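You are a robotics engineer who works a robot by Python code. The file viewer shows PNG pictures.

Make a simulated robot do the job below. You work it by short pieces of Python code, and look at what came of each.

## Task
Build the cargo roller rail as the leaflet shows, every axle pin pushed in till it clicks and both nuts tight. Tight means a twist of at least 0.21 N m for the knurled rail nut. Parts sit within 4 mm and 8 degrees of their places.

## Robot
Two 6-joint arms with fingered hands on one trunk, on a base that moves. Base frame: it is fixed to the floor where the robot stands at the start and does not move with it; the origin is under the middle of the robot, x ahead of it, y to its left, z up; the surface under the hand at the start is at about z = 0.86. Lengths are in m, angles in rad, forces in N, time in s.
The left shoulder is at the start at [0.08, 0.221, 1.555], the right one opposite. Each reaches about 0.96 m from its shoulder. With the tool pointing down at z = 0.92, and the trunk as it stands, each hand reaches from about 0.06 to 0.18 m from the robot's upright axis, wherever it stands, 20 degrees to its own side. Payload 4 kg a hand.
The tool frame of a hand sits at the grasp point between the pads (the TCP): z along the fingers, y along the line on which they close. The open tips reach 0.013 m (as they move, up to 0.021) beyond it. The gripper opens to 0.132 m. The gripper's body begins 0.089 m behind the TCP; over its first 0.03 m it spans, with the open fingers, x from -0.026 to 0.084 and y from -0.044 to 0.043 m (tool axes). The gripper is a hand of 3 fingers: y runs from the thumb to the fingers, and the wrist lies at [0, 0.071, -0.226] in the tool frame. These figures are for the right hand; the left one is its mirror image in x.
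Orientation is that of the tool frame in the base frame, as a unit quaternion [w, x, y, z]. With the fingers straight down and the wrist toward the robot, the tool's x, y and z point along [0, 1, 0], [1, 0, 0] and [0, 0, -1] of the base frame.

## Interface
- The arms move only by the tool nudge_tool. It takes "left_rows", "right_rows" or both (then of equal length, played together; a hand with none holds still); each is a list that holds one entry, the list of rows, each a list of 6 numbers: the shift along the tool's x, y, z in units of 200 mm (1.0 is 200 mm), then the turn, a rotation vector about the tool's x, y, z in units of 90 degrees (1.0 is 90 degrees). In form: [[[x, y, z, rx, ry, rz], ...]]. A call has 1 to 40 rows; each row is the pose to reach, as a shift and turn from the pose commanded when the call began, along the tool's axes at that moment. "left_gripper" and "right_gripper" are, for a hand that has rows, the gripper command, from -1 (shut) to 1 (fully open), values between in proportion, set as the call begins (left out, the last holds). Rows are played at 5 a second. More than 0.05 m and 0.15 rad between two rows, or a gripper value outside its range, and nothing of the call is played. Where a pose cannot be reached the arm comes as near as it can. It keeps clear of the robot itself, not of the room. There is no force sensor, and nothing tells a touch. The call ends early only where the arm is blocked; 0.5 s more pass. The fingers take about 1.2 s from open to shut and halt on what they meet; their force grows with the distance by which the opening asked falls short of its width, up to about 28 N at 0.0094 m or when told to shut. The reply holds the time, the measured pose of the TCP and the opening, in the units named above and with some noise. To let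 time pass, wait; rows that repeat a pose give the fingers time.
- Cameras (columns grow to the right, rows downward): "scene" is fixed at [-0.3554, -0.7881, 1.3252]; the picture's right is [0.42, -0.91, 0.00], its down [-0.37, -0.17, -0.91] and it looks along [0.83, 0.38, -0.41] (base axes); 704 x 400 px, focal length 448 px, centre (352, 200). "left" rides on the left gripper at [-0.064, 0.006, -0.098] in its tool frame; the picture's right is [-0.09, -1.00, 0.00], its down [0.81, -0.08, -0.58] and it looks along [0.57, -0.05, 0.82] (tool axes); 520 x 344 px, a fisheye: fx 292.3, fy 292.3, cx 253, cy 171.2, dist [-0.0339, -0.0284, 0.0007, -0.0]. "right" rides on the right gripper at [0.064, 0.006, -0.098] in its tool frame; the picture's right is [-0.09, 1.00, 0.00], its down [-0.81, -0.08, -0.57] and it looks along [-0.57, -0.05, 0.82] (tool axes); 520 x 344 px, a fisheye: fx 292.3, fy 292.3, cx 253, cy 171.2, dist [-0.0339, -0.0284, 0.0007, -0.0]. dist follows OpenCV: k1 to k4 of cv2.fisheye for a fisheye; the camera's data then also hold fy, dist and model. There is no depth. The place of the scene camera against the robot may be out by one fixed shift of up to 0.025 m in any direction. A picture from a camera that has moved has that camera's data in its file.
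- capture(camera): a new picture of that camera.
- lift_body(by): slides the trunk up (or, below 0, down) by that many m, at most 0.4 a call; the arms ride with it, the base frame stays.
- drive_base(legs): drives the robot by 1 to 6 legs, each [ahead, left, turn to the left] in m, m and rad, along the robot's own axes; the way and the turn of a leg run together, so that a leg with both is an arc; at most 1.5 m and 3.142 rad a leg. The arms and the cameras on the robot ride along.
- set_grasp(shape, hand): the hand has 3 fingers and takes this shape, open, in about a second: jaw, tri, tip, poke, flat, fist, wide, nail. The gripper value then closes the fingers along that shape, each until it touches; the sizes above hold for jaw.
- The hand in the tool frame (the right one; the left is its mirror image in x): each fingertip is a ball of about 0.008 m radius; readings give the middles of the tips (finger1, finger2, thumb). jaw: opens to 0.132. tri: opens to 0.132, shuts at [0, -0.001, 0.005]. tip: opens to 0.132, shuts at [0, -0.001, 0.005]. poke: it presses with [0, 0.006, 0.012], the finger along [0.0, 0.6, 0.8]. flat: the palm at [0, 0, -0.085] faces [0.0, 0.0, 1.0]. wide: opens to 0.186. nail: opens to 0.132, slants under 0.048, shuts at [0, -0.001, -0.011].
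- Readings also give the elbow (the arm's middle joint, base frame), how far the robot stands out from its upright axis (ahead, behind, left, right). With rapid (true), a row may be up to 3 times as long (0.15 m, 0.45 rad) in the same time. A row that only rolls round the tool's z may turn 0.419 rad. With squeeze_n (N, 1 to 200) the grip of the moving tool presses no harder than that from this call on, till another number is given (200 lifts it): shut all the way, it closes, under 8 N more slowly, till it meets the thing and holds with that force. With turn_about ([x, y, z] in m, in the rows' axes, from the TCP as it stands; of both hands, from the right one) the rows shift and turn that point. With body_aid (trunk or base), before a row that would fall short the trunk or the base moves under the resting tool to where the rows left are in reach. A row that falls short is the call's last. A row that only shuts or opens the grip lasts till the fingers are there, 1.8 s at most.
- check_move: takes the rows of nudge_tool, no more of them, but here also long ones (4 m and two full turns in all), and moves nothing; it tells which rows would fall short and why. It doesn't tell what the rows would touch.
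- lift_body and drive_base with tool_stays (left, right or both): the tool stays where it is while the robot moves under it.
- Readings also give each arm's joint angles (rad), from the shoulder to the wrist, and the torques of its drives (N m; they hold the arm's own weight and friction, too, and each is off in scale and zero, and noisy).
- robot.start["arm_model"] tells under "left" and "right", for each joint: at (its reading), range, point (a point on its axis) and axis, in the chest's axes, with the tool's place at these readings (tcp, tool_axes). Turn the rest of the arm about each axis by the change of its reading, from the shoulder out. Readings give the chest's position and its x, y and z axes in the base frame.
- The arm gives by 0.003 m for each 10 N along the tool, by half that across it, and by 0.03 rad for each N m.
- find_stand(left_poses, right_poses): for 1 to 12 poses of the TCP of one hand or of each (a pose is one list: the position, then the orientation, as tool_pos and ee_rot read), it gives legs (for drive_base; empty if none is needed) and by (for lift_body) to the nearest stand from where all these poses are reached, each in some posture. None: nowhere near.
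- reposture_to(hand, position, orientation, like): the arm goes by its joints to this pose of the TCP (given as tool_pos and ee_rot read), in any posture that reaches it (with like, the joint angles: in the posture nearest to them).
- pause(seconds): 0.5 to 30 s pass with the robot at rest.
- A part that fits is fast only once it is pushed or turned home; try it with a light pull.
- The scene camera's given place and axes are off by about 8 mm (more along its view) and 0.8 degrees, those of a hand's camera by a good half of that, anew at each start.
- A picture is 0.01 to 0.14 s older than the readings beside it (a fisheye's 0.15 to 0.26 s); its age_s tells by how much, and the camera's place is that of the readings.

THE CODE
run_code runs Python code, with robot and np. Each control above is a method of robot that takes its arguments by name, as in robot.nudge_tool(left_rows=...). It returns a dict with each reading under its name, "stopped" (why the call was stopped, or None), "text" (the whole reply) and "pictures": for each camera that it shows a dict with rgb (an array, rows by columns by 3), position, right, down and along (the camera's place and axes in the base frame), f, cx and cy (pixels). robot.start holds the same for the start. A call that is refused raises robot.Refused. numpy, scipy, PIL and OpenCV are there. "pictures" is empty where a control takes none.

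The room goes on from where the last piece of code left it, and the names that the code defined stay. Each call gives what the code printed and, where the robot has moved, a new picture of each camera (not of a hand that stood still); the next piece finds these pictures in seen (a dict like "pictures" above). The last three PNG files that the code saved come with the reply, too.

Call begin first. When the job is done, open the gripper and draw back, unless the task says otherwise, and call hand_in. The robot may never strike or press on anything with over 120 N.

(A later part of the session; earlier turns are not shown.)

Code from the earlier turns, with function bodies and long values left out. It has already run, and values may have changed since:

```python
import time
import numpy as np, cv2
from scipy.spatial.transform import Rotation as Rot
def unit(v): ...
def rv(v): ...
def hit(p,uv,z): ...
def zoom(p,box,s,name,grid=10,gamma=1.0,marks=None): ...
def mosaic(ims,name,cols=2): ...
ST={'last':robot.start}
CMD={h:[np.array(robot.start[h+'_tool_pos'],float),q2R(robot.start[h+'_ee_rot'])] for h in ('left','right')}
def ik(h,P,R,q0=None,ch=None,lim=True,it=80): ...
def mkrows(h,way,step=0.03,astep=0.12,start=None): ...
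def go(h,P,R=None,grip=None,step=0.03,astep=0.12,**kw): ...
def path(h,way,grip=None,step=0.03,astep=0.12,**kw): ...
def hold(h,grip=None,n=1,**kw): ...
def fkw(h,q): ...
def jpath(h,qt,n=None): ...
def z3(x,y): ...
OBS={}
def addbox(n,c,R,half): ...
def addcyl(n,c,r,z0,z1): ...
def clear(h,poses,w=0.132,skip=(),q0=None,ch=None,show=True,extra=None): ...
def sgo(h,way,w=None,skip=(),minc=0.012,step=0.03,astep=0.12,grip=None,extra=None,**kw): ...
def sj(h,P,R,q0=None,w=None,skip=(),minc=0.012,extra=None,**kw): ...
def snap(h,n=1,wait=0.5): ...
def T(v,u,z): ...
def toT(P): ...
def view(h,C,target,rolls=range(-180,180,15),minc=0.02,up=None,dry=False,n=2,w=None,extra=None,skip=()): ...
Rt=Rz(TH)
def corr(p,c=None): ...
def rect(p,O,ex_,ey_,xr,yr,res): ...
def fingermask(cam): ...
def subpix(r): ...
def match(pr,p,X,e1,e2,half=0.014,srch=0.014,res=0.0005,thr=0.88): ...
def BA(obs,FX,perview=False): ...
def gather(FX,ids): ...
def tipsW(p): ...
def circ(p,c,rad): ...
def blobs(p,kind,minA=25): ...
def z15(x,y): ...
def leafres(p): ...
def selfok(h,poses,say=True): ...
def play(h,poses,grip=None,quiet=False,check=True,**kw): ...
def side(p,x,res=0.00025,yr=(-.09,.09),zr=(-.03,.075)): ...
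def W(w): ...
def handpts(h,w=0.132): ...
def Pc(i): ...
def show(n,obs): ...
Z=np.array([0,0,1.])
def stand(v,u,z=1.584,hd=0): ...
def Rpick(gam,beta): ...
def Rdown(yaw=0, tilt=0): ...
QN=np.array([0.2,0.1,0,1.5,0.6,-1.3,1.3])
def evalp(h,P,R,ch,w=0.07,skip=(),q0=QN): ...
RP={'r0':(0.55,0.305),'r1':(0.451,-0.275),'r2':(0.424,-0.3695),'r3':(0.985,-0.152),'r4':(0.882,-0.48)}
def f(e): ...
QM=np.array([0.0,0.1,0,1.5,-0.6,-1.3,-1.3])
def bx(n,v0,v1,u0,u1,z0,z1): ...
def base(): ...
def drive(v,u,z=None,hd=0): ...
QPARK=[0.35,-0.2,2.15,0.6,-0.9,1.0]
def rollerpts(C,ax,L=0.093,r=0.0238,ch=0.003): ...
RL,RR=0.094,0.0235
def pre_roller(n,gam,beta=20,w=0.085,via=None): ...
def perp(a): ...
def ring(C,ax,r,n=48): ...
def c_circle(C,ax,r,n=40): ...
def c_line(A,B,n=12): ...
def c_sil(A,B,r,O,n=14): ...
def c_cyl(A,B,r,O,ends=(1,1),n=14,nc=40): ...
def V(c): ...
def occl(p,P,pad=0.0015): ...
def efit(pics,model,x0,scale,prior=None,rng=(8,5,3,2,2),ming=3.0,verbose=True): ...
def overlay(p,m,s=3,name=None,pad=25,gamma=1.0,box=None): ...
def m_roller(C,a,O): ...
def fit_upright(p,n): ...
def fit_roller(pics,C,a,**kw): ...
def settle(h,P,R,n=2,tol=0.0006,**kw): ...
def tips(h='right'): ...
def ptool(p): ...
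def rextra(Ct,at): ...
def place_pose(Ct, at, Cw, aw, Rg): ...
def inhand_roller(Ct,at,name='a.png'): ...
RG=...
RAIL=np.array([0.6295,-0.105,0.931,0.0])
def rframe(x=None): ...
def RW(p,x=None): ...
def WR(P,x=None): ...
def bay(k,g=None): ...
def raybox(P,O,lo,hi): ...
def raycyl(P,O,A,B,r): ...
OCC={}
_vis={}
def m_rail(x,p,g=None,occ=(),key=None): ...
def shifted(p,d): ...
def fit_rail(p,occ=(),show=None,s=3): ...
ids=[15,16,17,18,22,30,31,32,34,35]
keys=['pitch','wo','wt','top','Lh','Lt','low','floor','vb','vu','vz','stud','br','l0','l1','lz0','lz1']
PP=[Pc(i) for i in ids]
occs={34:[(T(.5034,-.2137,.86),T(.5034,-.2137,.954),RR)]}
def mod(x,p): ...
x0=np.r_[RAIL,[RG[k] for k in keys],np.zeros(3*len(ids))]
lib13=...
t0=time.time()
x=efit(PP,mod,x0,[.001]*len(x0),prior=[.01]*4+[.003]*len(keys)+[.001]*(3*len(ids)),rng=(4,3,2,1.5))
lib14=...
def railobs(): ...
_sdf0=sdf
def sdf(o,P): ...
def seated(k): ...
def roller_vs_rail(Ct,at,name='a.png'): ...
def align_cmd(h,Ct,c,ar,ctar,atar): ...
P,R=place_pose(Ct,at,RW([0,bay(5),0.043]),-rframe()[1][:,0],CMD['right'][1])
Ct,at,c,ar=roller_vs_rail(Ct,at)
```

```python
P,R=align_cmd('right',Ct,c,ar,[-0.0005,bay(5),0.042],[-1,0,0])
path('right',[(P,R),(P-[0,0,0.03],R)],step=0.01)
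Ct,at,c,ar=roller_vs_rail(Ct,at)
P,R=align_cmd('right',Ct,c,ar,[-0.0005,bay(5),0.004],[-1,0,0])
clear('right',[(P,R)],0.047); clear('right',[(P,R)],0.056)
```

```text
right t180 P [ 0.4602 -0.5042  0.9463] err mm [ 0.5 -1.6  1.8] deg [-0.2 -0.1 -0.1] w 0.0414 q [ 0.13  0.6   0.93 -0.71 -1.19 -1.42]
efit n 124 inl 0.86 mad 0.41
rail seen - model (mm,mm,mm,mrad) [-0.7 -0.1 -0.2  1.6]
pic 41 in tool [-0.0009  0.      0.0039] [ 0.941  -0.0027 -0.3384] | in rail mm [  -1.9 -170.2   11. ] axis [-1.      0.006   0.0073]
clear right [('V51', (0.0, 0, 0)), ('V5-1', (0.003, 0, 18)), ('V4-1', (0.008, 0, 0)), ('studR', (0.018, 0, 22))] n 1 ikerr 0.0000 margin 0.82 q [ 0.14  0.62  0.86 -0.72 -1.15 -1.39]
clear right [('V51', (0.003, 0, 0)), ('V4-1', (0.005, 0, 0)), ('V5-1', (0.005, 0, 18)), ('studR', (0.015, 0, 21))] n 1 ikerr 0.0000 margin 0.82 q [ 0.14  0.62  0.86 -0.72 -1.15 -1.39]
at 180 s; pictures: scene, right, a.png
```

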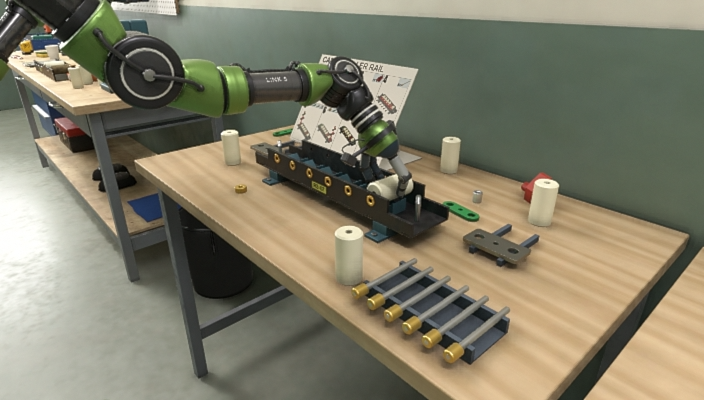

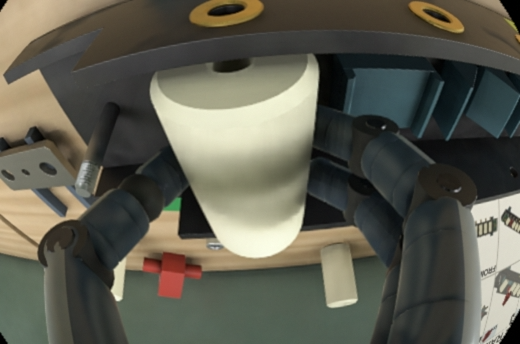

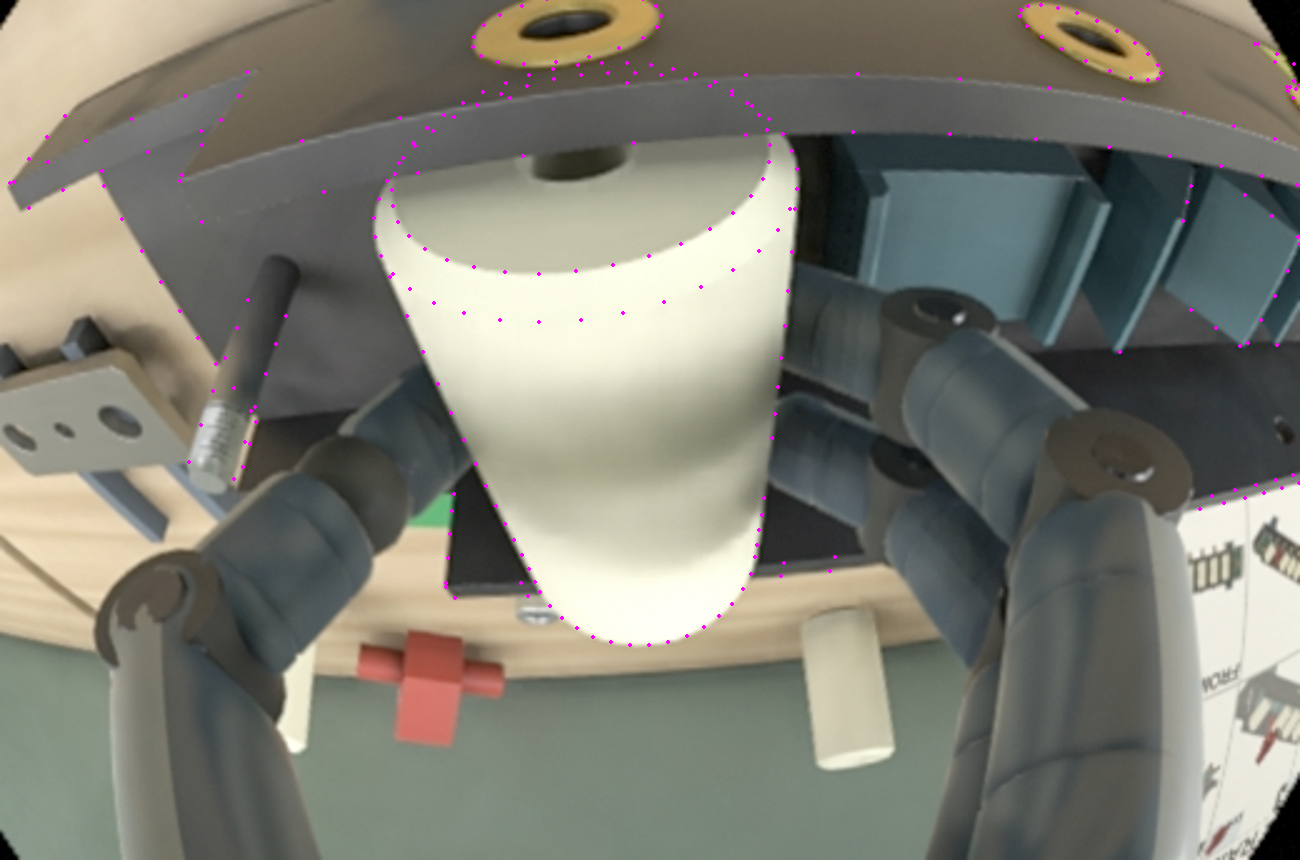

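```python
P,R=align_cmd('right',Ct,c,unit((ar+[-1,0,0])/2),[-0.0007,bay(5),0.0035],[-1,0,0])
go('right',P,R,step=0.004)
hold('right',W(0.054)); print(tips())
def seat_check(k,name='a.png',p=None):
    p=p or corr(snap('right',2)); Rr=rframe()[1]
    A,B=RW([-RL/2,bay(k),0]),RW([RL/2,bay(k),0]); x=fit_rail(p,[(A,B,RR)])
    def md(y,p):
        m=m_roller(RW([y[0],bay(k)+y[1],y[2]],x),rframe(x)[1][:,0],p['position']); O=WR(p['position'],x); out=[]
        for P_,T_,v_ in m:
            Q=WR(P_,x); hid=np.zeros(len(Q),bool)
            for s in (-1,1):
                lo,hi=sorted((s*RG['wo'],s*(RG['wo']-RG['wt']))); hid|=raybox(Q,O,[lo-.001,-.215,-.05],[hi+.001,.215,RG['top']+.001])
            out.append((P_,T_,v_&~hid))
        return out
    y=efit([p],md,[0,0,0],[.001]*3,rng=(10,6,3,2,2)); print('roller',k,'offset from its place mm',np.round(1000*y,1))
    if name: overlay(p,md(y,p)+m_rail(x,p,occ=[(A,B,RR)]),2.5,name,gamma=.7,box=(0,0,520,344))
    return y
go('right',CMD['right'][0]+[0,0,.035],step=0.01)
seat_check(5)
```

```text
right t181 P [ 0.4615 -0.5033  0.9384] err mm [ 0.7 -0.3  1.4] deg [ 0.   0.2 -0.3] w 0.0414 q [ 0.13  0.61  0.89 -0.72 -1.17 -1.4 ]
right t182 P [ 0.4618 -0.5037  0.9385] err mm [ 1.  -0.7  1.5] deg [-0.1  0.1  0.2] w 0.0526 q [ 0.13  0.61  0.88 -0.72 -1.16 -1.4 ]
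([[0.0121, 0.0352, 0.0047], [-0.0118, 0.034, 0.005], [0.0003, -0.0356, 0.003]], 0.0526)
right t184 P [ 0.4614 -0.5029  0.9733] err mm [0.6 0.1 1.3] deg [-0.1  0.1  0.2] w 0.0533 q [ 0.13  0.59  1.03 -0.69 -1.25 -1.48]
efit n 130 inl 0.81 mad 0.32
rail seen - model (mm,mm,mm,mrad) [-0.5 -1.3  0.1 -0.1]
efit n 71 inl 0.99 mad 0.15
roller 5 offset from its place mm [-0.4 -0.3 -1.3]
at 184 s; pictures: scene, right, a.png
```

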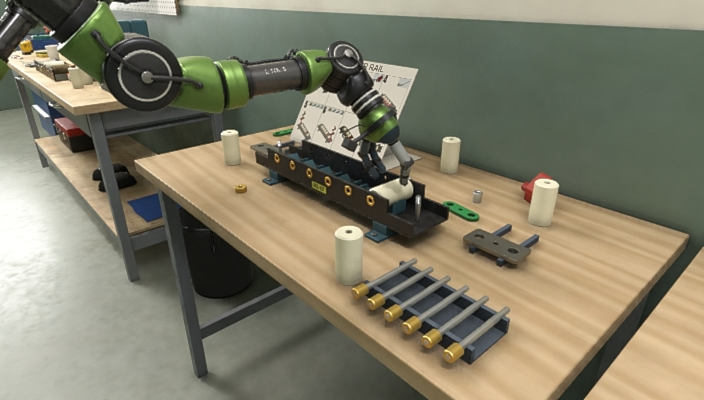

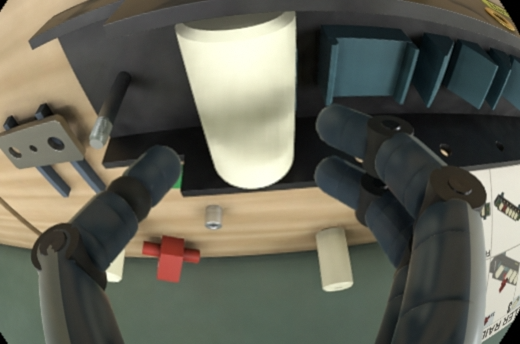

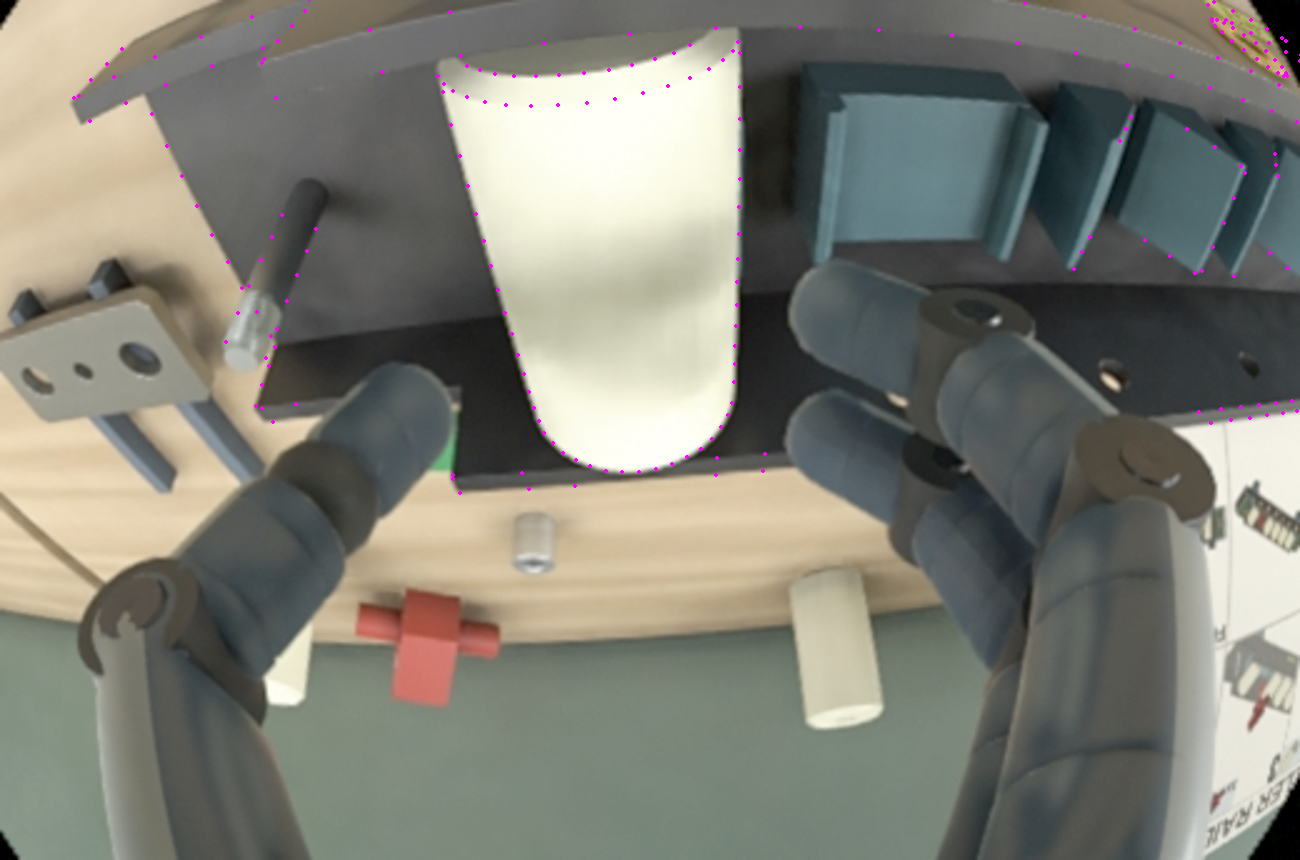

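```python
lib15=r'''
def pre_roller(n,gam,beta=20,w=0.085,back=0.05):
    R=Rpick(gam,beta); C=T(*RP[n],0.907); P=C-0.006*R[:,2]; Pp=P-back*R[:,2]
    sj('right',Pp+[0,0,0.10],R,q0=QN,w=w,grip=W(w),quiet=True,minc=0.02)
    sgo('right',[(Pp,R)],w=w,minc=0.008,quiet=True)
    p=corr(snap('right',2)); fit_upright(p,n)
    overlay(p,m_roller(T(*RP[n],.907),Z,p['position']),2,'a.png',box=(0,0,520,344))
    clear('right',mkrows('right',[(P,R)],0.01),w)
    return R
def take_roller(n,R,lift=0.12):
    P=T(*RP[n],0.907)-0.006*R[:,2]
    sgo('right',[(P,R)],step=0.015,minc=0.003,quiet=True)
    p=corr(snap('right',2)); old=np.array(RP[n]); fit_upright(p,n)
    Pm,Rm=ptool(p); Ct=Rm.T@(T(*RP[n],.907)-Pm); print('before closing',Ct)
    if np.linalg.norm(old-RP[n])>0.004 or np.abs(Ct-[0,0,.005]).max()>0.006: raise RuntimeError('roller not where expected')
    d=Ct-[0,0,0.006]
    if np.linalg.norm(d)>0.0015: go('right',CMD['right'][0]+Rm@d,quiet=True); Ct=Ct-d
    hold('right',W(0.056),quiet=True); hold('right',-1,squeeze_n=18,quiet=True); print(tips())
    if not 0.038<tips()[1]<0.05: raise RuntimeError('grip width')
    OBS.pop(n,None)
    go('right',CMD['right'][0]+[0,0,.03],step=0.01,quiet=True)
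    Ct,at=inhand_roller(Ct,Rm.T@Z,None)
    sgo('right',[(CMD['right'][0]+[0,0,lift],None)],extra=rextra(Ct,at),minc=0.005,quiet=True)
    return Ct,at
def over_bay(k,Ct,at,beta=20):
    P,R=place_pose(Ct,at,RW([0,bay(k),0.10]),-rframe()[1][:,0],Rdown(180,-beta))
    sj('right',P,R,q0=QM,extra=rextra(Ct,at),minc=0.02,quiet=True)
    sgo('right',[(P-[0,0,.055],R)],step=0.02,minc=0.005,quiet=True)
    Ct,at,c,ar=roller_vs_rail(Ct,at,None)
    if abs(c[0])>.008 or abs(c[1]-bay(k))>.008: raise RuntimeError('off')
    P,R=align_cmd('right',Ct,c,unit((ar*.7+.3*np.array([-1,0,0]))),[0,bay(k),0.043],[-1,0,0])
    path('right',[(P,R),(P-[0,0,0.029],R)],step=0.01,quiet=True)
    return roller_vs_rail(Ct,at)
def drop_in(k,Ct,c,ar,du=0.0,dz=0.0035,w=0.054):
    P,R=align_cmd('right',Ct,c,unit((ar+[-1,0,0])/2),[-0.0007,bay(k)+du,dz],[-1,0,0])
    clear('right',[(P,R)],w)
    go('right',P,R,step=0.004,quiet=True); hold('right',W(w),quiet=True); print(tips())
    go('right',CMD['right'][0]+[0,0,.035],step=0.01,quiet=True)
    y=seat_check(k); seated(k); return y
'''
open('lib15.py','w').write(lib15); exec(lib15); seated(5)
go('right',CMD['right'][0]+[0,0,.09],quiet=True)
R=pre_roller('r2',-40)
```

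```text
clear right [('R5', (0.019, 11, 18)), ('fw', (0.027, 13, 21)), ('fwl', (0.055, 13, 21)), ('V5-1', (0.056, 10, 18))] n 33 ikerr 0.0000 margin 0.59 q [ 0.57 -0.35  1.93  1.11 -0.66  0.61]
Traceback (most recent call last):
  File "code49", line 44, in <module>
    R=pre_roller('r2',-40)
RuntimeError: too close or infeasible 0.019
at 185 s; pictures: scene, right
```

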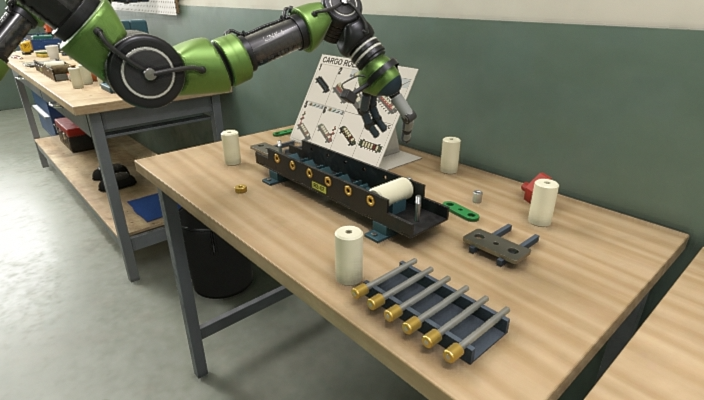

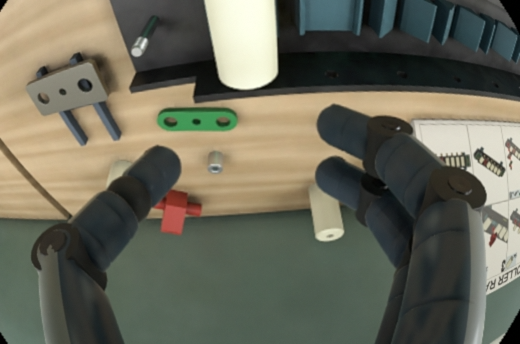

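```python
lib16=r'''
def arcplan(h,P,R,q0=None,w=None,skip=(),extra=None,want=0.045):
    q,e=ik(h,P,R,q0)
    if e>1e-3: raise RuntimeError('no ik %.4f %s'%(e,np.round(q,2)))
    ps0=jpath(h,q); n=len(ps0); dP=P-ps0[-1][0]; dR=Rot.from_matrix(ps0[-1][1].T@R).as_rotvec()
    w=ST['last'][h+'_grip_width'] if w is None else w; best=None
    ends=min(clear(h,[tuple(CMD[h])],w,skip,extra=extra,show=False)[0],clear(h,[(P,R)],w,skip,q0=q,extra=extra,show=False)[0])
    for hh in (0,0.03,0.06,0.1,0.14):
        way=[(p+dP*(k+1)/n+Z*hh*np.sin(np.pi*(k+1)/n),r@rv(dR*(k+1)/n)) for k,(p,r) in enumerate(ps0)]
        ps=mkrows(h,way,0.045,0.14); c,qe=clear(h,ps,w,skip,extra=extra,show=False)
        if np.abs(qe-q).max()>0.2: c=-1
        if best is None or c>best[0]+0.002: best=(c,ps,hh)
        if c>=min(want,ends-0.002): break
    return best
def sj(h,P,R,q0=None,w=None,skip=(),minc=0.012,extra=None,**kw):
    c,ps,hh=arcplan(h,np.array(P,float),R,q0,w,skip,extra)
    clear(h,ps,ST['last'][h+'_grip_width'] if w is None else w,skip,extra=extra)
    if c<minc: raise RuntimeError('too close or infeasible %.3f'%c)
    return play(h,ps,**kw)
def jgo(h,q,minc=0.02,**kw):
    q=np.array(q,float); q=np.insert(q,2,0) if len(q)==6 else q
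    P,R=fkw(h,q); return sj(h,P,R,q0=q,minc=minc,**kw)
'''
open('lib16.py','w').write(lib16); exec(lib16)
R=pre_roller('r2',-40)
```

```text
clear right [('R5', (0.047, 9, 18)), ('fw', (0.059, 13, 21)), ('r2', (0.069, 31, 9)), ('studR', (0.074, 5, 18))] n 32 ikerr 0.0000 margin 0.59 q [ 0.57 -0.35  1.93  1.11 -0.66  0.61]
clear right [('r2', (0.035, 3, 0)), ('table', (0.045, 3, 9)), ('heads', (0.05, 3, 9)), ('rack', (0.068, 3, 9))] n 4 ikerr 0.0000 margin 0.71 q [ 0.56 -0.29  1.58  1.5  -0.57  0.14]
efit n 97 inl 0.79 mad 0.40
r2 [ 0.4258 -0.3696]
clear right [('heads', (0.011, 4, 9)), ('r2', (0.018, 4, 0)), ('rack', (0.019, 4, 9)), ('table', (0.028, 4, 9))] n 5 ikerr 0.0000 margin 0.89 q [ 0.58 -0.15  1.41  1.55 -0.59  0.07]
at 196 s; pictures: scene, right, a.png
```

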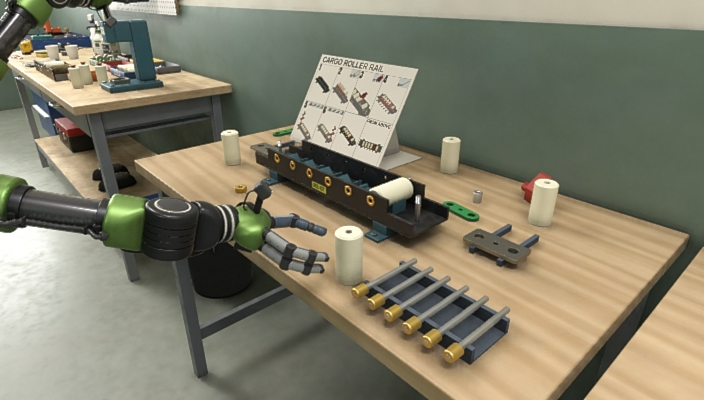

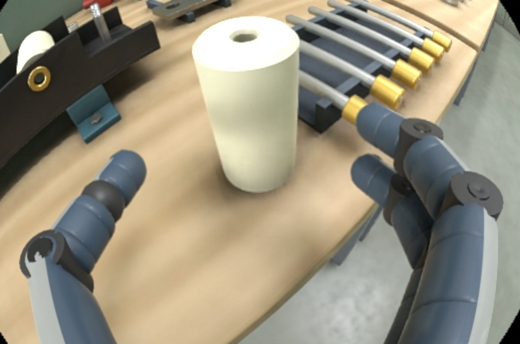

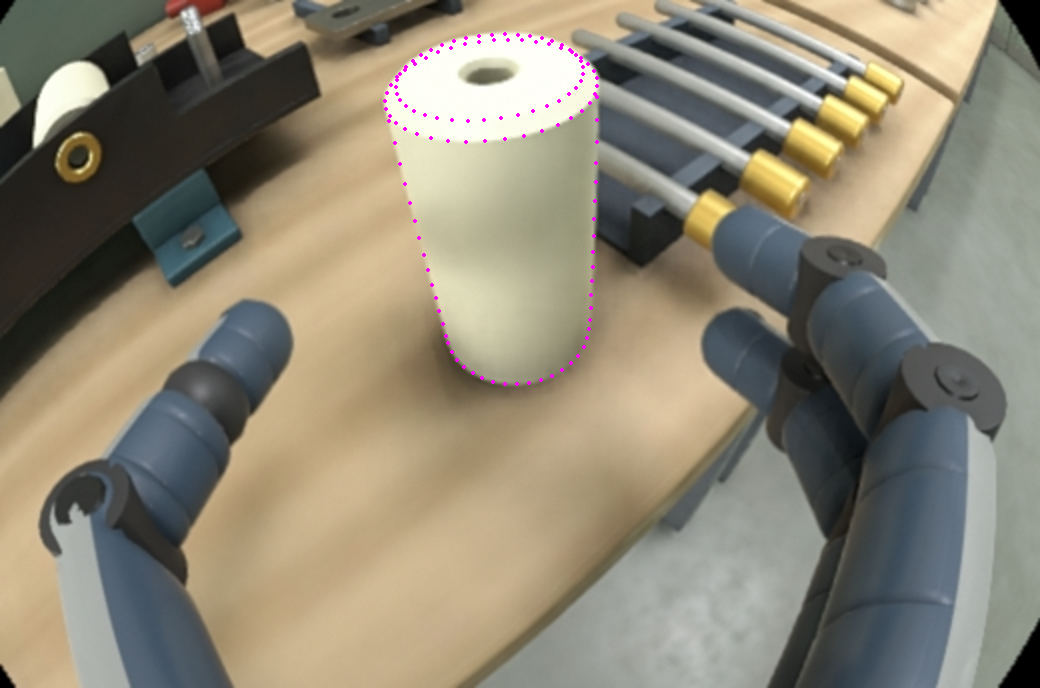

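```python
hold('right',W(0.075),quiet=True)
Ct,at=take_roller('r2',R)
Ct,at,c,ar=over_bay(3,Ct,at)
```

```text
clear right [('r2', (0.013, 3, 18)), ('heads', (0.015, 3, 9)), ('rack', (0.019, 3, 9)), ('table', (0.028, 3, 9))] n 4 ikerr 0.0000 margin 0.90 q [ 0.58 -0.15  1.41  1.55 -0.59  0.07]
efit n 98 inl 0.93 mad 0.20
r2 [ 0.4268 -0.3701]
before closing [-0.0014  0.0015  0.0046]
([[0.0118, 0.029, 0.0048], [-0.0127, 0.0279, 0.005], [-0.0004, -0.0291, 0.0028]], 0.042)
efit n 97 inl 0.95 mad 0.17
pic 45 in tool [-0.      0.0002  0.0061] [ 0.9346  0.006  -0.3556] beta 20.8 world [ 0.4257 -0.3688  0.936 ] [-0.0176  0.0082  0.9998] 0.0419
clear right [('rack', (0.043, 0, 35)), ('heads', (0.047, 0, 35)), ('table', (0.054, 0, 35)), ('tips', (0.088, 0, 35))] n 4 ikerr 0.0000 margin 0.63 q [ 0.58 -0.24  1.93  1.   -0.73  0.76]
clear right [('fw', (0.053, 26, 39)), ('bw', (0.057, 27, 35)), ('R5', (0.072, 17, 23)), ('V3-1', (0.073, 25, 39))] n 31 ikerr 0.0000 margin 0.49 q [-0.1   0.59  1.2  -0.73 -1.52 -1.41]
clear right [('fw', (0.039, 2, 0)), ('V31', (0.044, 2, 0)), ('bw', (0.045, 2, 9)), ('V2-1', (0.045, 2, 0))] n 3 ikerr 0.0000 margin 0.52 q [-0.1   0.58  1.06 -0.74 -1.41 -1.31]
efit n 132 inl 0.86 mad 0.32
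rail seen - model (mm,mm,mm,mrad) [ 0.4 -0.8 -0.4  1.7]
pic 46 in tool [ 0.0003 -0.0001  0.0066] [ 0.9238  0.0035 -0.3829] | in rail mm [  1.5 -34.3  45.7] axis [-0.9996  0.0001  0.0274]
efit n 124 inl 0.77 mad 0.45
rail seen - model (mm,mm,mm,mrad) [ 0.3 -0.2 -0.2 -0.5]
pic 47 in tool [ 0.0004 -0.0001  0.0066] [ 0.9234  0.0036 -0.3837] | in rail mm [ -0.3 -34.5  14. ] axis [-0.9999 -0.0004  0.0129]
at 216 s; pictures: scene, right, a.png
```

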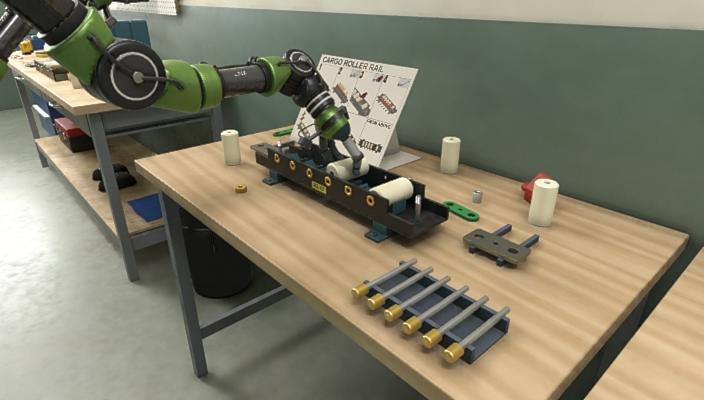

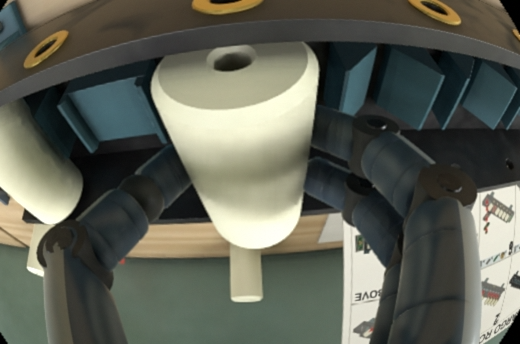

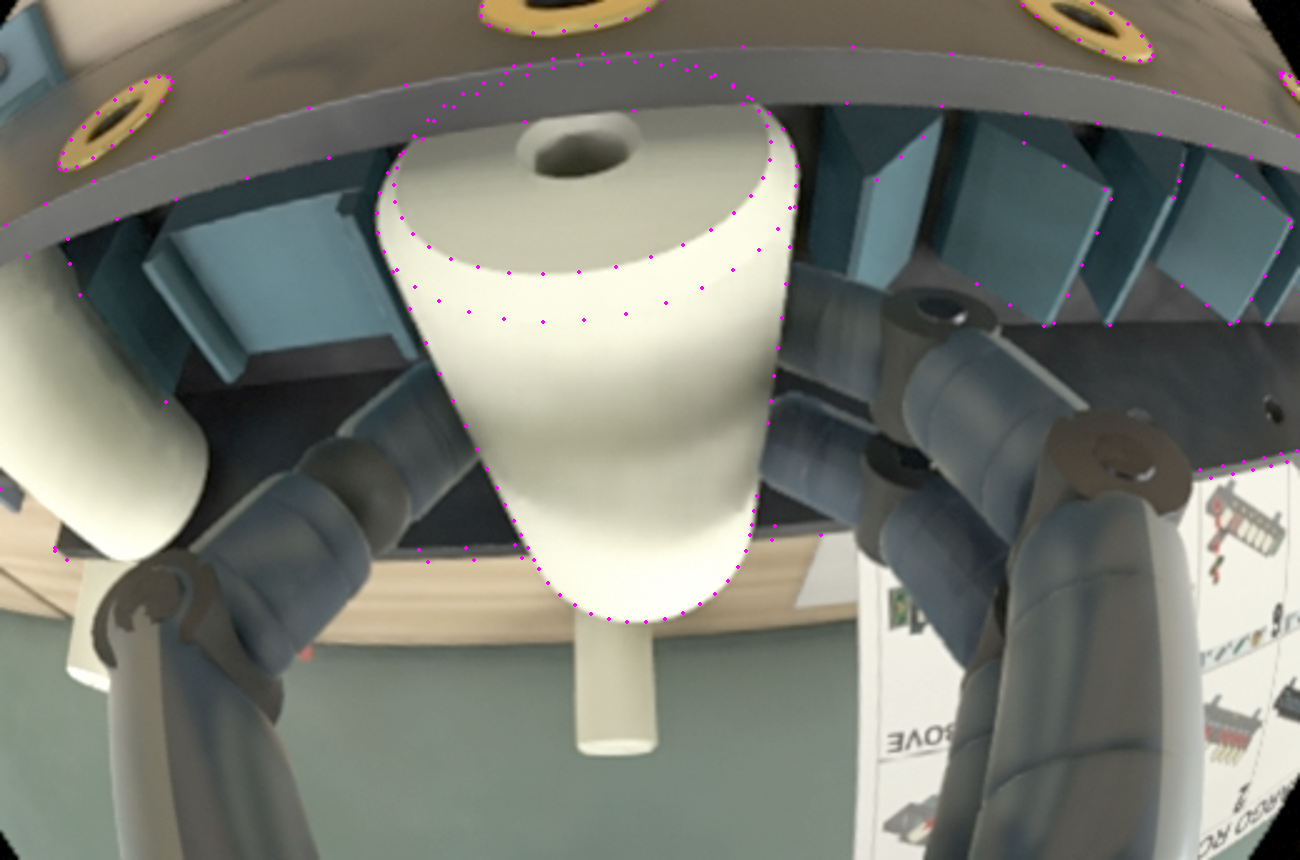

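```python
drop_in(3,Ct,c,ar)
lib15=lib15.replace("0.006*R[:,2]","0.0045*R[:,2]").replace("d=Ct-[0,0,0.006]","d=Ct-[0,0,0.0043]"); open('lib15.py','w').write(lib15); exec(lib15)
go('right',CMD['right'][0]+[0,0,.09],quiet=True)
jgo('right',QPARK,grip=1)
for st in ((0.13,0.0,1.38),(0.15,0.0,1.42),(0.15,-0.05,1.42)):
    ch=stand(*st); print('stand',st)
    for n,g in (('r3',0),('r3',-10),('r4',-25),('r4',-10)):
        print('  pick',n,g,[f(evalp('right',T(*RP[n],0.907),Rpick(g,b),ch,skip=(n,))) for b in (20,25)])
```

```text
clear right [('V2-1', (0.003, 0, 0)), ('V31', (0.005, 0, 0)), ('V3-1', (0.007, 0, 18)), ('V41', (0.012, 0, 18))] n 1 ikerr 0.0000 margin 0.71 q [-0.1   0.57  0.95 -0.76 -1.3  -1.21]
([[0.0123, 0.0342, 0.0051], [-0.0123, 0.0332, 0.0047], [0.0, -0.0358, 0.0045]], 0.0532)
efit n 138 inl 0.83 mad 0.39
rail seen - model (mm,mm,mm,mrad) [-0.  -1.1  0.3  1.4]
efit n 68 inl 0.99 mad 0.17
roller 3 offset from its place mm [-1.4  0.1 -1. ]
clear right [('R3', (0.087, 4, 18)), ('bw', (0.099, 4, 18)), ('fw', (0.1, 9, 22)), ('R5', (0.111, 10, 24))] n 28 ikerr 0.0000 margin 0.42 q [ 0.35 -0.2   2.15  0.6  -0.9   1.  ]
right t228 P [ 0.3047 -0.4462  1.1354] err mm [ 1.  -0.9  0.1] deg [-0.2 -0.2 -0.1] w 0.1308 q [ 0.35 -0.2   2.15  0.61 -0.9   0.99]
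stand (0.13, 0.0, 1.38)
  pick r3 0 [([0.0, 0.59, 0.77, 1.4, -0.71, 0.22], 0.74, 0.004), ([0.0, 0.6, 0.81, 1.25, -0.75, 0.42], 0.78, 0.018)]
  pick r3 -10 [([-0.06, 0.55, 0.83, 1.34, -0.49, 0.35], 0.8, 0.002), ([-0.06, 0.56, 0.87, 1.14, -0.54, 0.6], 0.84, 0.015)]
  pick r4 -25 [([0.48, 0.37, 1.12, 1.26, -0.78, 0.4], 1.09, 0.017), ([0.48, 0.39, 1.15, 1.14, -0.83, 0.57], 1.12, 0.021)]
  pick r4 -10 [([0.57, 0.48, 0.96, 1.34, -1.11, 0.21], 0.9, 0.018), ([0.57, 0.49, 0.99, 1.24, -1.14, 0.35], 0.87, 0.024)]
stand (0.15, 0.0, 1.42)
  pick r3 0 [([0.0, 0.57, 0.69, 1.53, -0.7, 0.06], 0.65, 0.014), ([0.0, 0.57, 0.74, 1.36, -0.72, 0.28], 0.71, 0.026)]
  pick r3 -10 [([-0.07, 0.53, 0.76, 1.54, -0.47, 0.12], 0.72, 0.011), ([-0.06, 0.53, 0.81, 1.3, -0.5, 0.42], 0.77, 0.024)]
  pick r4 -25 [([0.49, 0.35, 1.04, 1.37, -0.77, 0.25], 1.01, 0.017), ([0.49, 0.36, 1.09, 1.23, -0.81, 0.44], 1.05, 0.021)]
  pick r4 -10 [([0.59, 0.46, 0.86, 1.39, -1.11, 0.09], 0.83, 0.018), ([0.59, 0.47, 0.92, 1.29, -1.12, 0.24], 0.88, 0.024)]
stand (0.15, -0.05, 1.42)
  pick r3 0 [([-0.09, 0.58, 0.67, 1.56, -0.62, 0.05], 0.63, 0.014), ([-0.09, 0.58, 0.73, 1.37, -0.63, 0.29], 0.69, 0.026)]
  pick r3 -10 [([-0.16, 0.56, 0.71, 1.62, -0.38, 0.07], 0.67, 0.012), ([-0.15, 0.55, 0.77, 1.31, -0.41, 0.43], 0.73, 0.026)]
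  pick r4 -25 [([0.4, 0.28, 1.15, 1.33, -0.69, 0.33], 1.11, 0.017), ([0.4, 0.29, 1.19, 1.18, -0.73, 0.53], 1.15, 0.021)]
  pick r4 -10 [([0.51, 0.36, 1.02, 1.37, -1.04, 0.17], 0.97, 0.018), ([0.5, 0.37, 1.06, 1.27, -1.06, 0.32], 0.95, 0.024)]
at 228 s; pictures: scene, right, a.png
```

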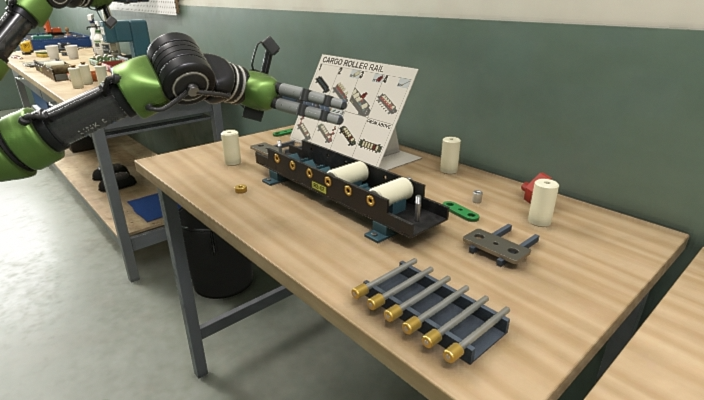

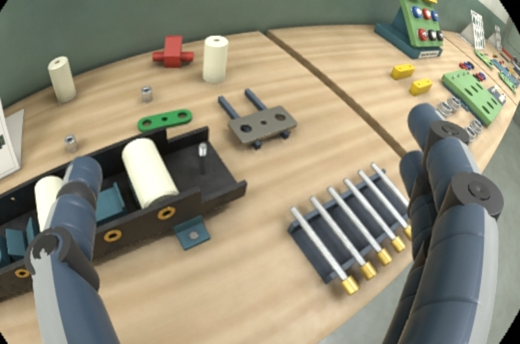

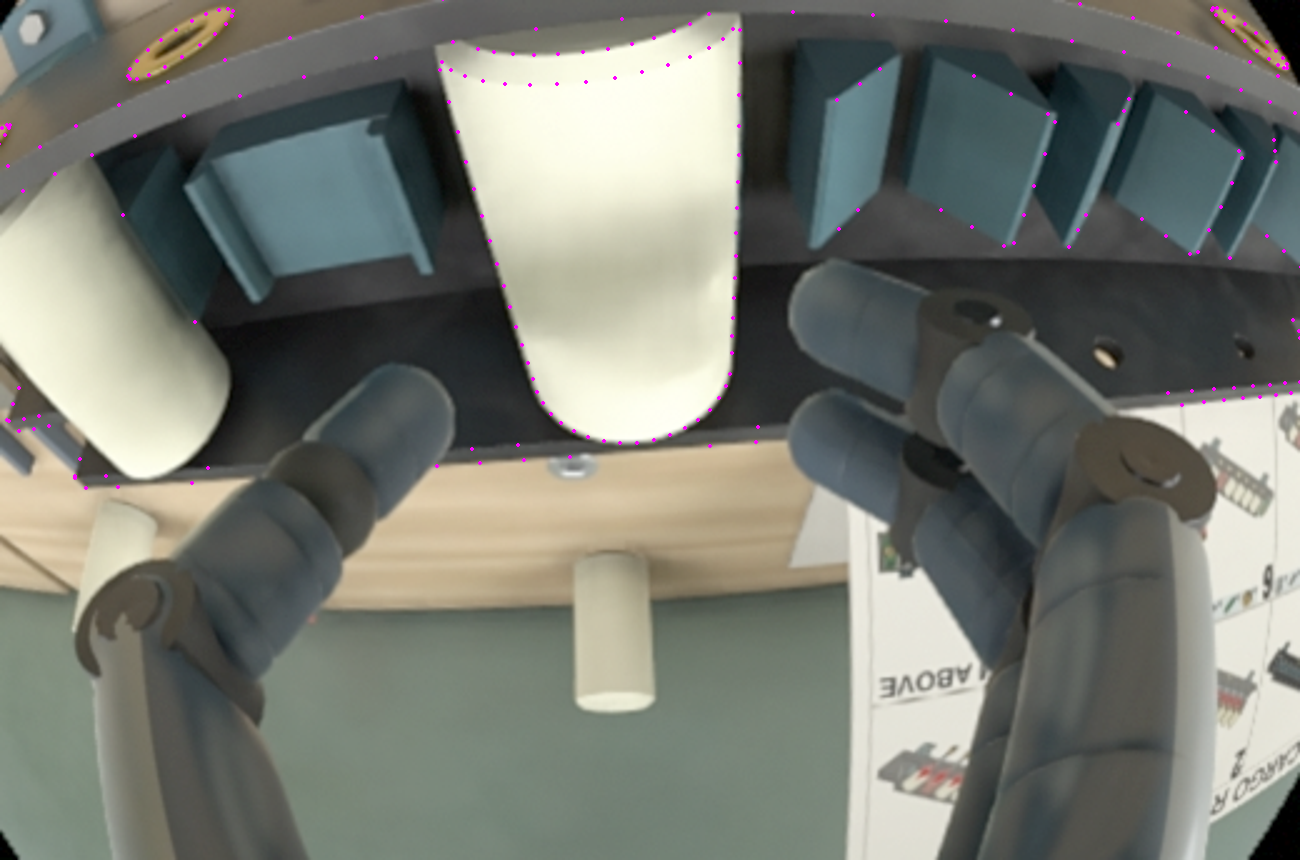

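```python
drive(0.16,0.0,1.46)
v=[]
for C,tg in ((T(0.80,-0.20,1.12),T(0.95,-0.20,0.88)),(T(0.82,-0.40,1.12),T(0.96,-0.42,0.88))):
    try: v.append(view('right',C,tg,minc=0.025,n=3))
    except RuntimeError as e: print(C,e)
mosaic([zoom(p,(0,0,520,344),1.5,None,grid=0,gamma=.8) for p in v],'a.png',2)
```

```text
base [ 0.159  0.002 -0.551  1.464] R [ 0.7275 -0.3839  1.0946] L [0.7251 0.3349 1.2828]
view roll 15 clear 0.061 q [ 0.03  0.08  1.64  0.95 -0.74  0.89]
pic 49
view roll 45 clear 0.032 q [ 0.32  0.19  1.5   0.95 -0.6   1.1 ]
pic 50
at 237 s; pictures: scene, right, left, a.png
```

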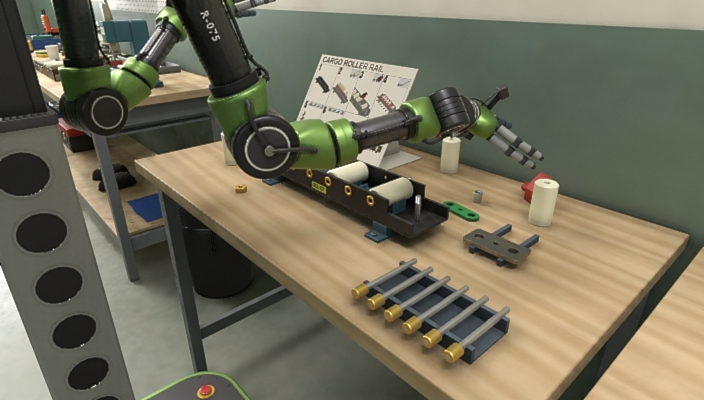

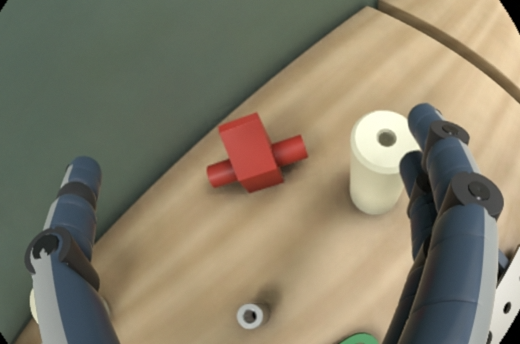

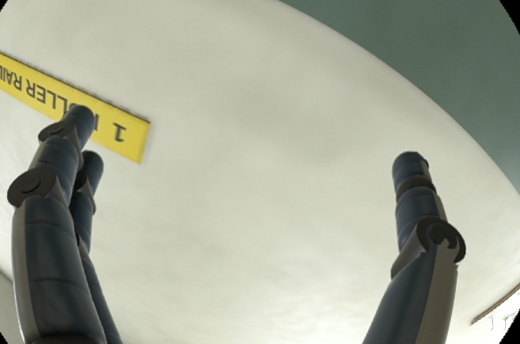

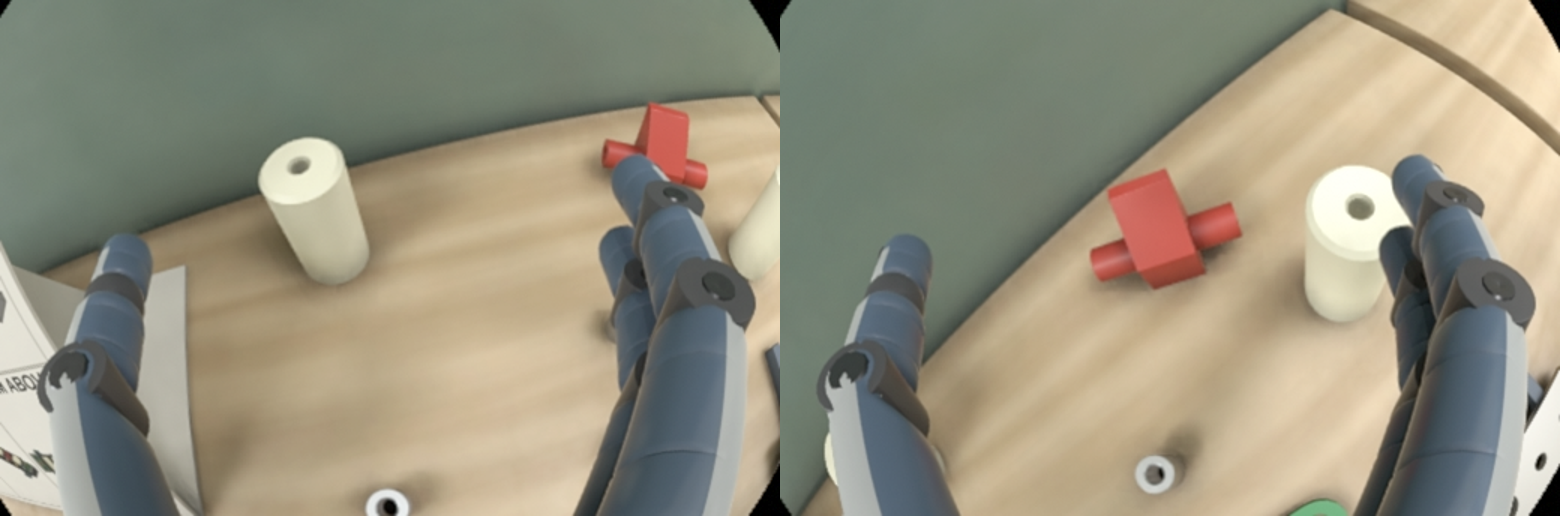

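```python
RP['r3']=toT(hit(Pc(49),z15(299,165),0.954))[:2]; RP['r4']=toT(hit(Pc(50),z15(1360,207),0.954))[:2]; print(RP)
fit_upright(Pc(49),'r3'); fit_upright(Pc(50),'r4')
print(toT(hit(Pc(50),z15(1154,474),0.885)),toT(hit(Pc(49),z15(387,506),0.885)),toT(hit(Pc(49),z15(500,127),0.86)))
R=pre_roller('r4',-15,beta=23,back=0.035)
```

```text
{'r0': (0.562, 0.29), 'r1': (np.float64(0.5032954057912136), np.float64(-0.2135880457624412)), 'r2': (np.float64(0.42679419433827215), np.float64(-0.3700640943948779)), 'r3': array([ 0.9727, -0.1745]), 'r4': array([ 0.8699, -0.4926])}
efit n 113 inl 0.94 mad 0.20
r3 [ 0.9727 -0.1743]
efit n 87 inl 0.89 mad 0.27
r4 [ 0.8702 -0.4927]
[ 0.8622 -0.3402  0.885 ] [ 0.8036 -0.1723  0.885 ] [ 1.056  -0.3314  0.86  ]
clear right [('r4', (0.055, 0, 9)), ('fw', (0.111, 0, 38)), ('R5', (0.117, 0, 38)), ('plateR', (0.118, 3, 9))] n 4 ikerr 0.0000 margin 0.84 q [ 0.62  0.24  1.45  1.19 -1.17  0.53]
clear right [('plateR', (0.02, 3, 9)), ('r4', (0.025, 2, 0)), ('table', (0.041, 3, 9)), ('bwl', (0.052, 3, 29))] n 4 ikerr 0.0000 margin 0.86 q [ 0.62  0.29  1.08  1.33 -1.07  0.2 ]
efit n 101 inl 0.88 mad 0.25
r4 [ 0.8702 -0.4917]
clear right [('r4', (0.017, 3, 18)), ('plateR', (0.018, 3, 13)), ('table', (0.028, 3, 9)), ('latch', (0.05, 3, 18))] n 4 ikerr 0.0000 margin 0.81 q [ 0.6   0.41  0.85  1.39 -1.03  0.08]
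at 240 s; pictures: scene, right, a.png
```

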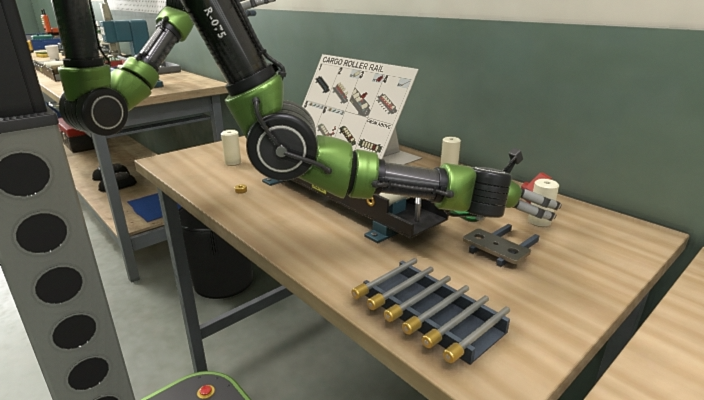

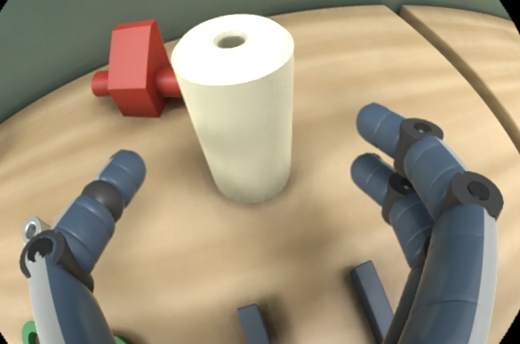

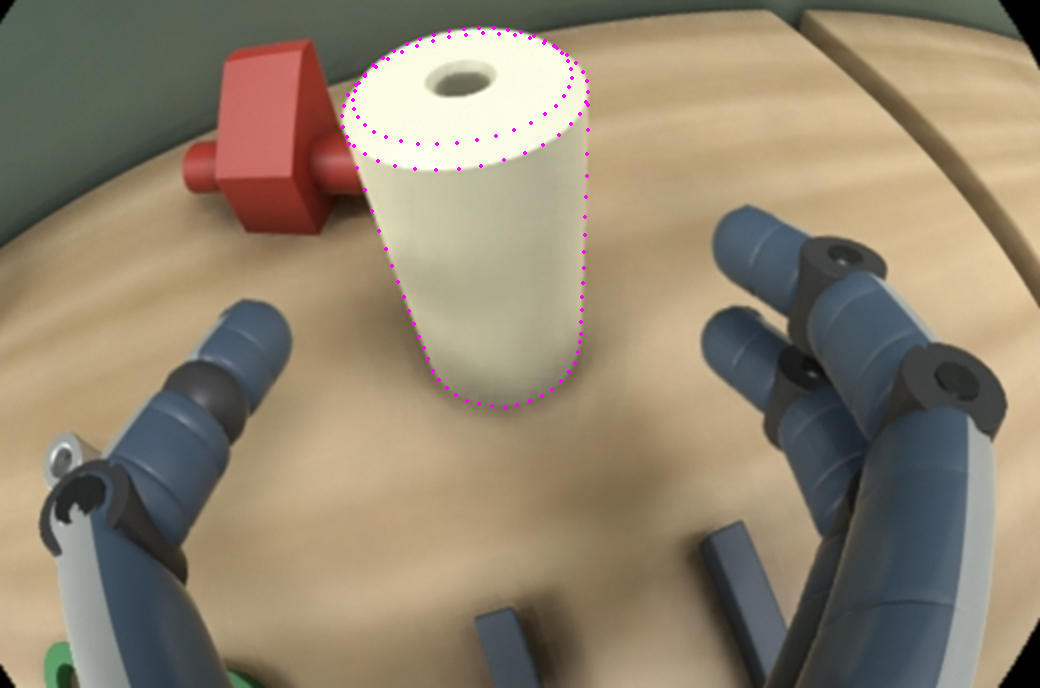

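```python
addcyl('spA',T(0.8036,-0.1723,0),0.011,0.86,0.886); addcyl('spB',T(0.8622,-0.3402,0),0.011,0.86,0.886)
addcyl('latch',T(0.975,-0.432,0),0.05,0.86,0.925)
Ct,at=take_roller('r4',R)
jgo('right',QPARK,extra=rextra(Ct,at),quiet=True)
drive(-0.03,0.17,1.5)
Ct,at,c,ar=over_bay(2,Ct,at,23)
```

```text
clear right [('r4', (0.018, 2, 18)), ('plateR', (0.018, 1, 12)), ('table', (0.028, 2, 9)), ('latch', (0.033, 2, 18))] n 3 ikerr 0.0000 margin 0.82 q [ 0.6   0.41  0.85  1.39 -1.03  0.09]
efit n 95 inl 0.92 mad 0.22
r4 [ 0.8702 -0.4915]
before closing [ 0.0006 -0.0015  0.0043]
([[0.0119, 0.0288, 0.0049], [-0.0121, 0.0285, 0.0053], [0.0002, -0.0285, 0.0027]], 0.043)
efit n 92 inl 0.91 mad 0.15
pic 53 in tool [-0.0008  0.0005  0.0038] [ 0.9137  0.0017 -0.4065] beta 24.0 world [ 0.8704 -0.4918  0.9366] [-0.0126  0.0004  0.9999] 0.0421
clear right [('latch', (0.047, 0, 35)), ('table', (0.055, 0, 35)), ('plateR', (0.057, 0, 35)), ('bwl', (0.092, 0, 34))] n 4 ikerr 0.0000 margin 0.83 q [ 0.6   0.33  1.44  1.14 -1.18  0.62]
clear right [('latch', (0.1, 0, 35)), ('studR', (0.111, 3, 34)), ('plateR', (0.112, 1, 35)), ('bwl', (0.12, 4, 35))] n 6 ikerr 0.0000 margin 0.42 q [ 0.35 -0.2   2.15  0.6  -0.9   1.  ]
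base [-0.03   0.167 -0.436  1.5  ] R [ 0.5326 -0.2186  1.1351] L [0.5362 0.5034 1.3214]
clear right [('fw', (0.063, 26, 39)), ('bw', (0.063, 26, 35)), ('R3', (0.071, 25, 18)), ('V21', (0.084, 25, 39))] n 28 ikerr 0.0000 margin 0.42 q [-0.11  0.34  1.58 -0.74 -1.58 -1.45]
clear right [('R3', (0.026, 2, 18)), ('fw', (0.038, 2, 0)), ('V21', (0.041, 2, 0)), ('V1-1', (0.042, 2, 0))] n 3 ikerr 0.0000 margin 0.46 q [-0.11  0.31  1.47 -0.74 -1.48 -1.35]
efit n 121 inl 0.87 mad 0.29
rail seen - model (mm,mm,mm,mrad) [ 0.2  0.  -1.4  0.7]
pic 54 in tool [-0.0011  0.0001  0.0039] [ 0.8847 -0.0009 -0.4662] | in rail mm [ 2.3 32.7 45.9] axis [-0.9978  0.0043  0.0658]
efit n 137 inl 0.82 mad 0.42
rail seen - model (mm,mm,mm,mrad) [-1.  -0.5 -0.2  0.7]
pic 55 in tool [-0.0012  0.0001  0.0039] [ 0.8851 -0.0019 -0.4653] | in rail mm [ 0.  34.3 14.1] axis [-0.9997 -0.004   0.0237]
at 265 s; pictures: scene, right, left, a.png
```

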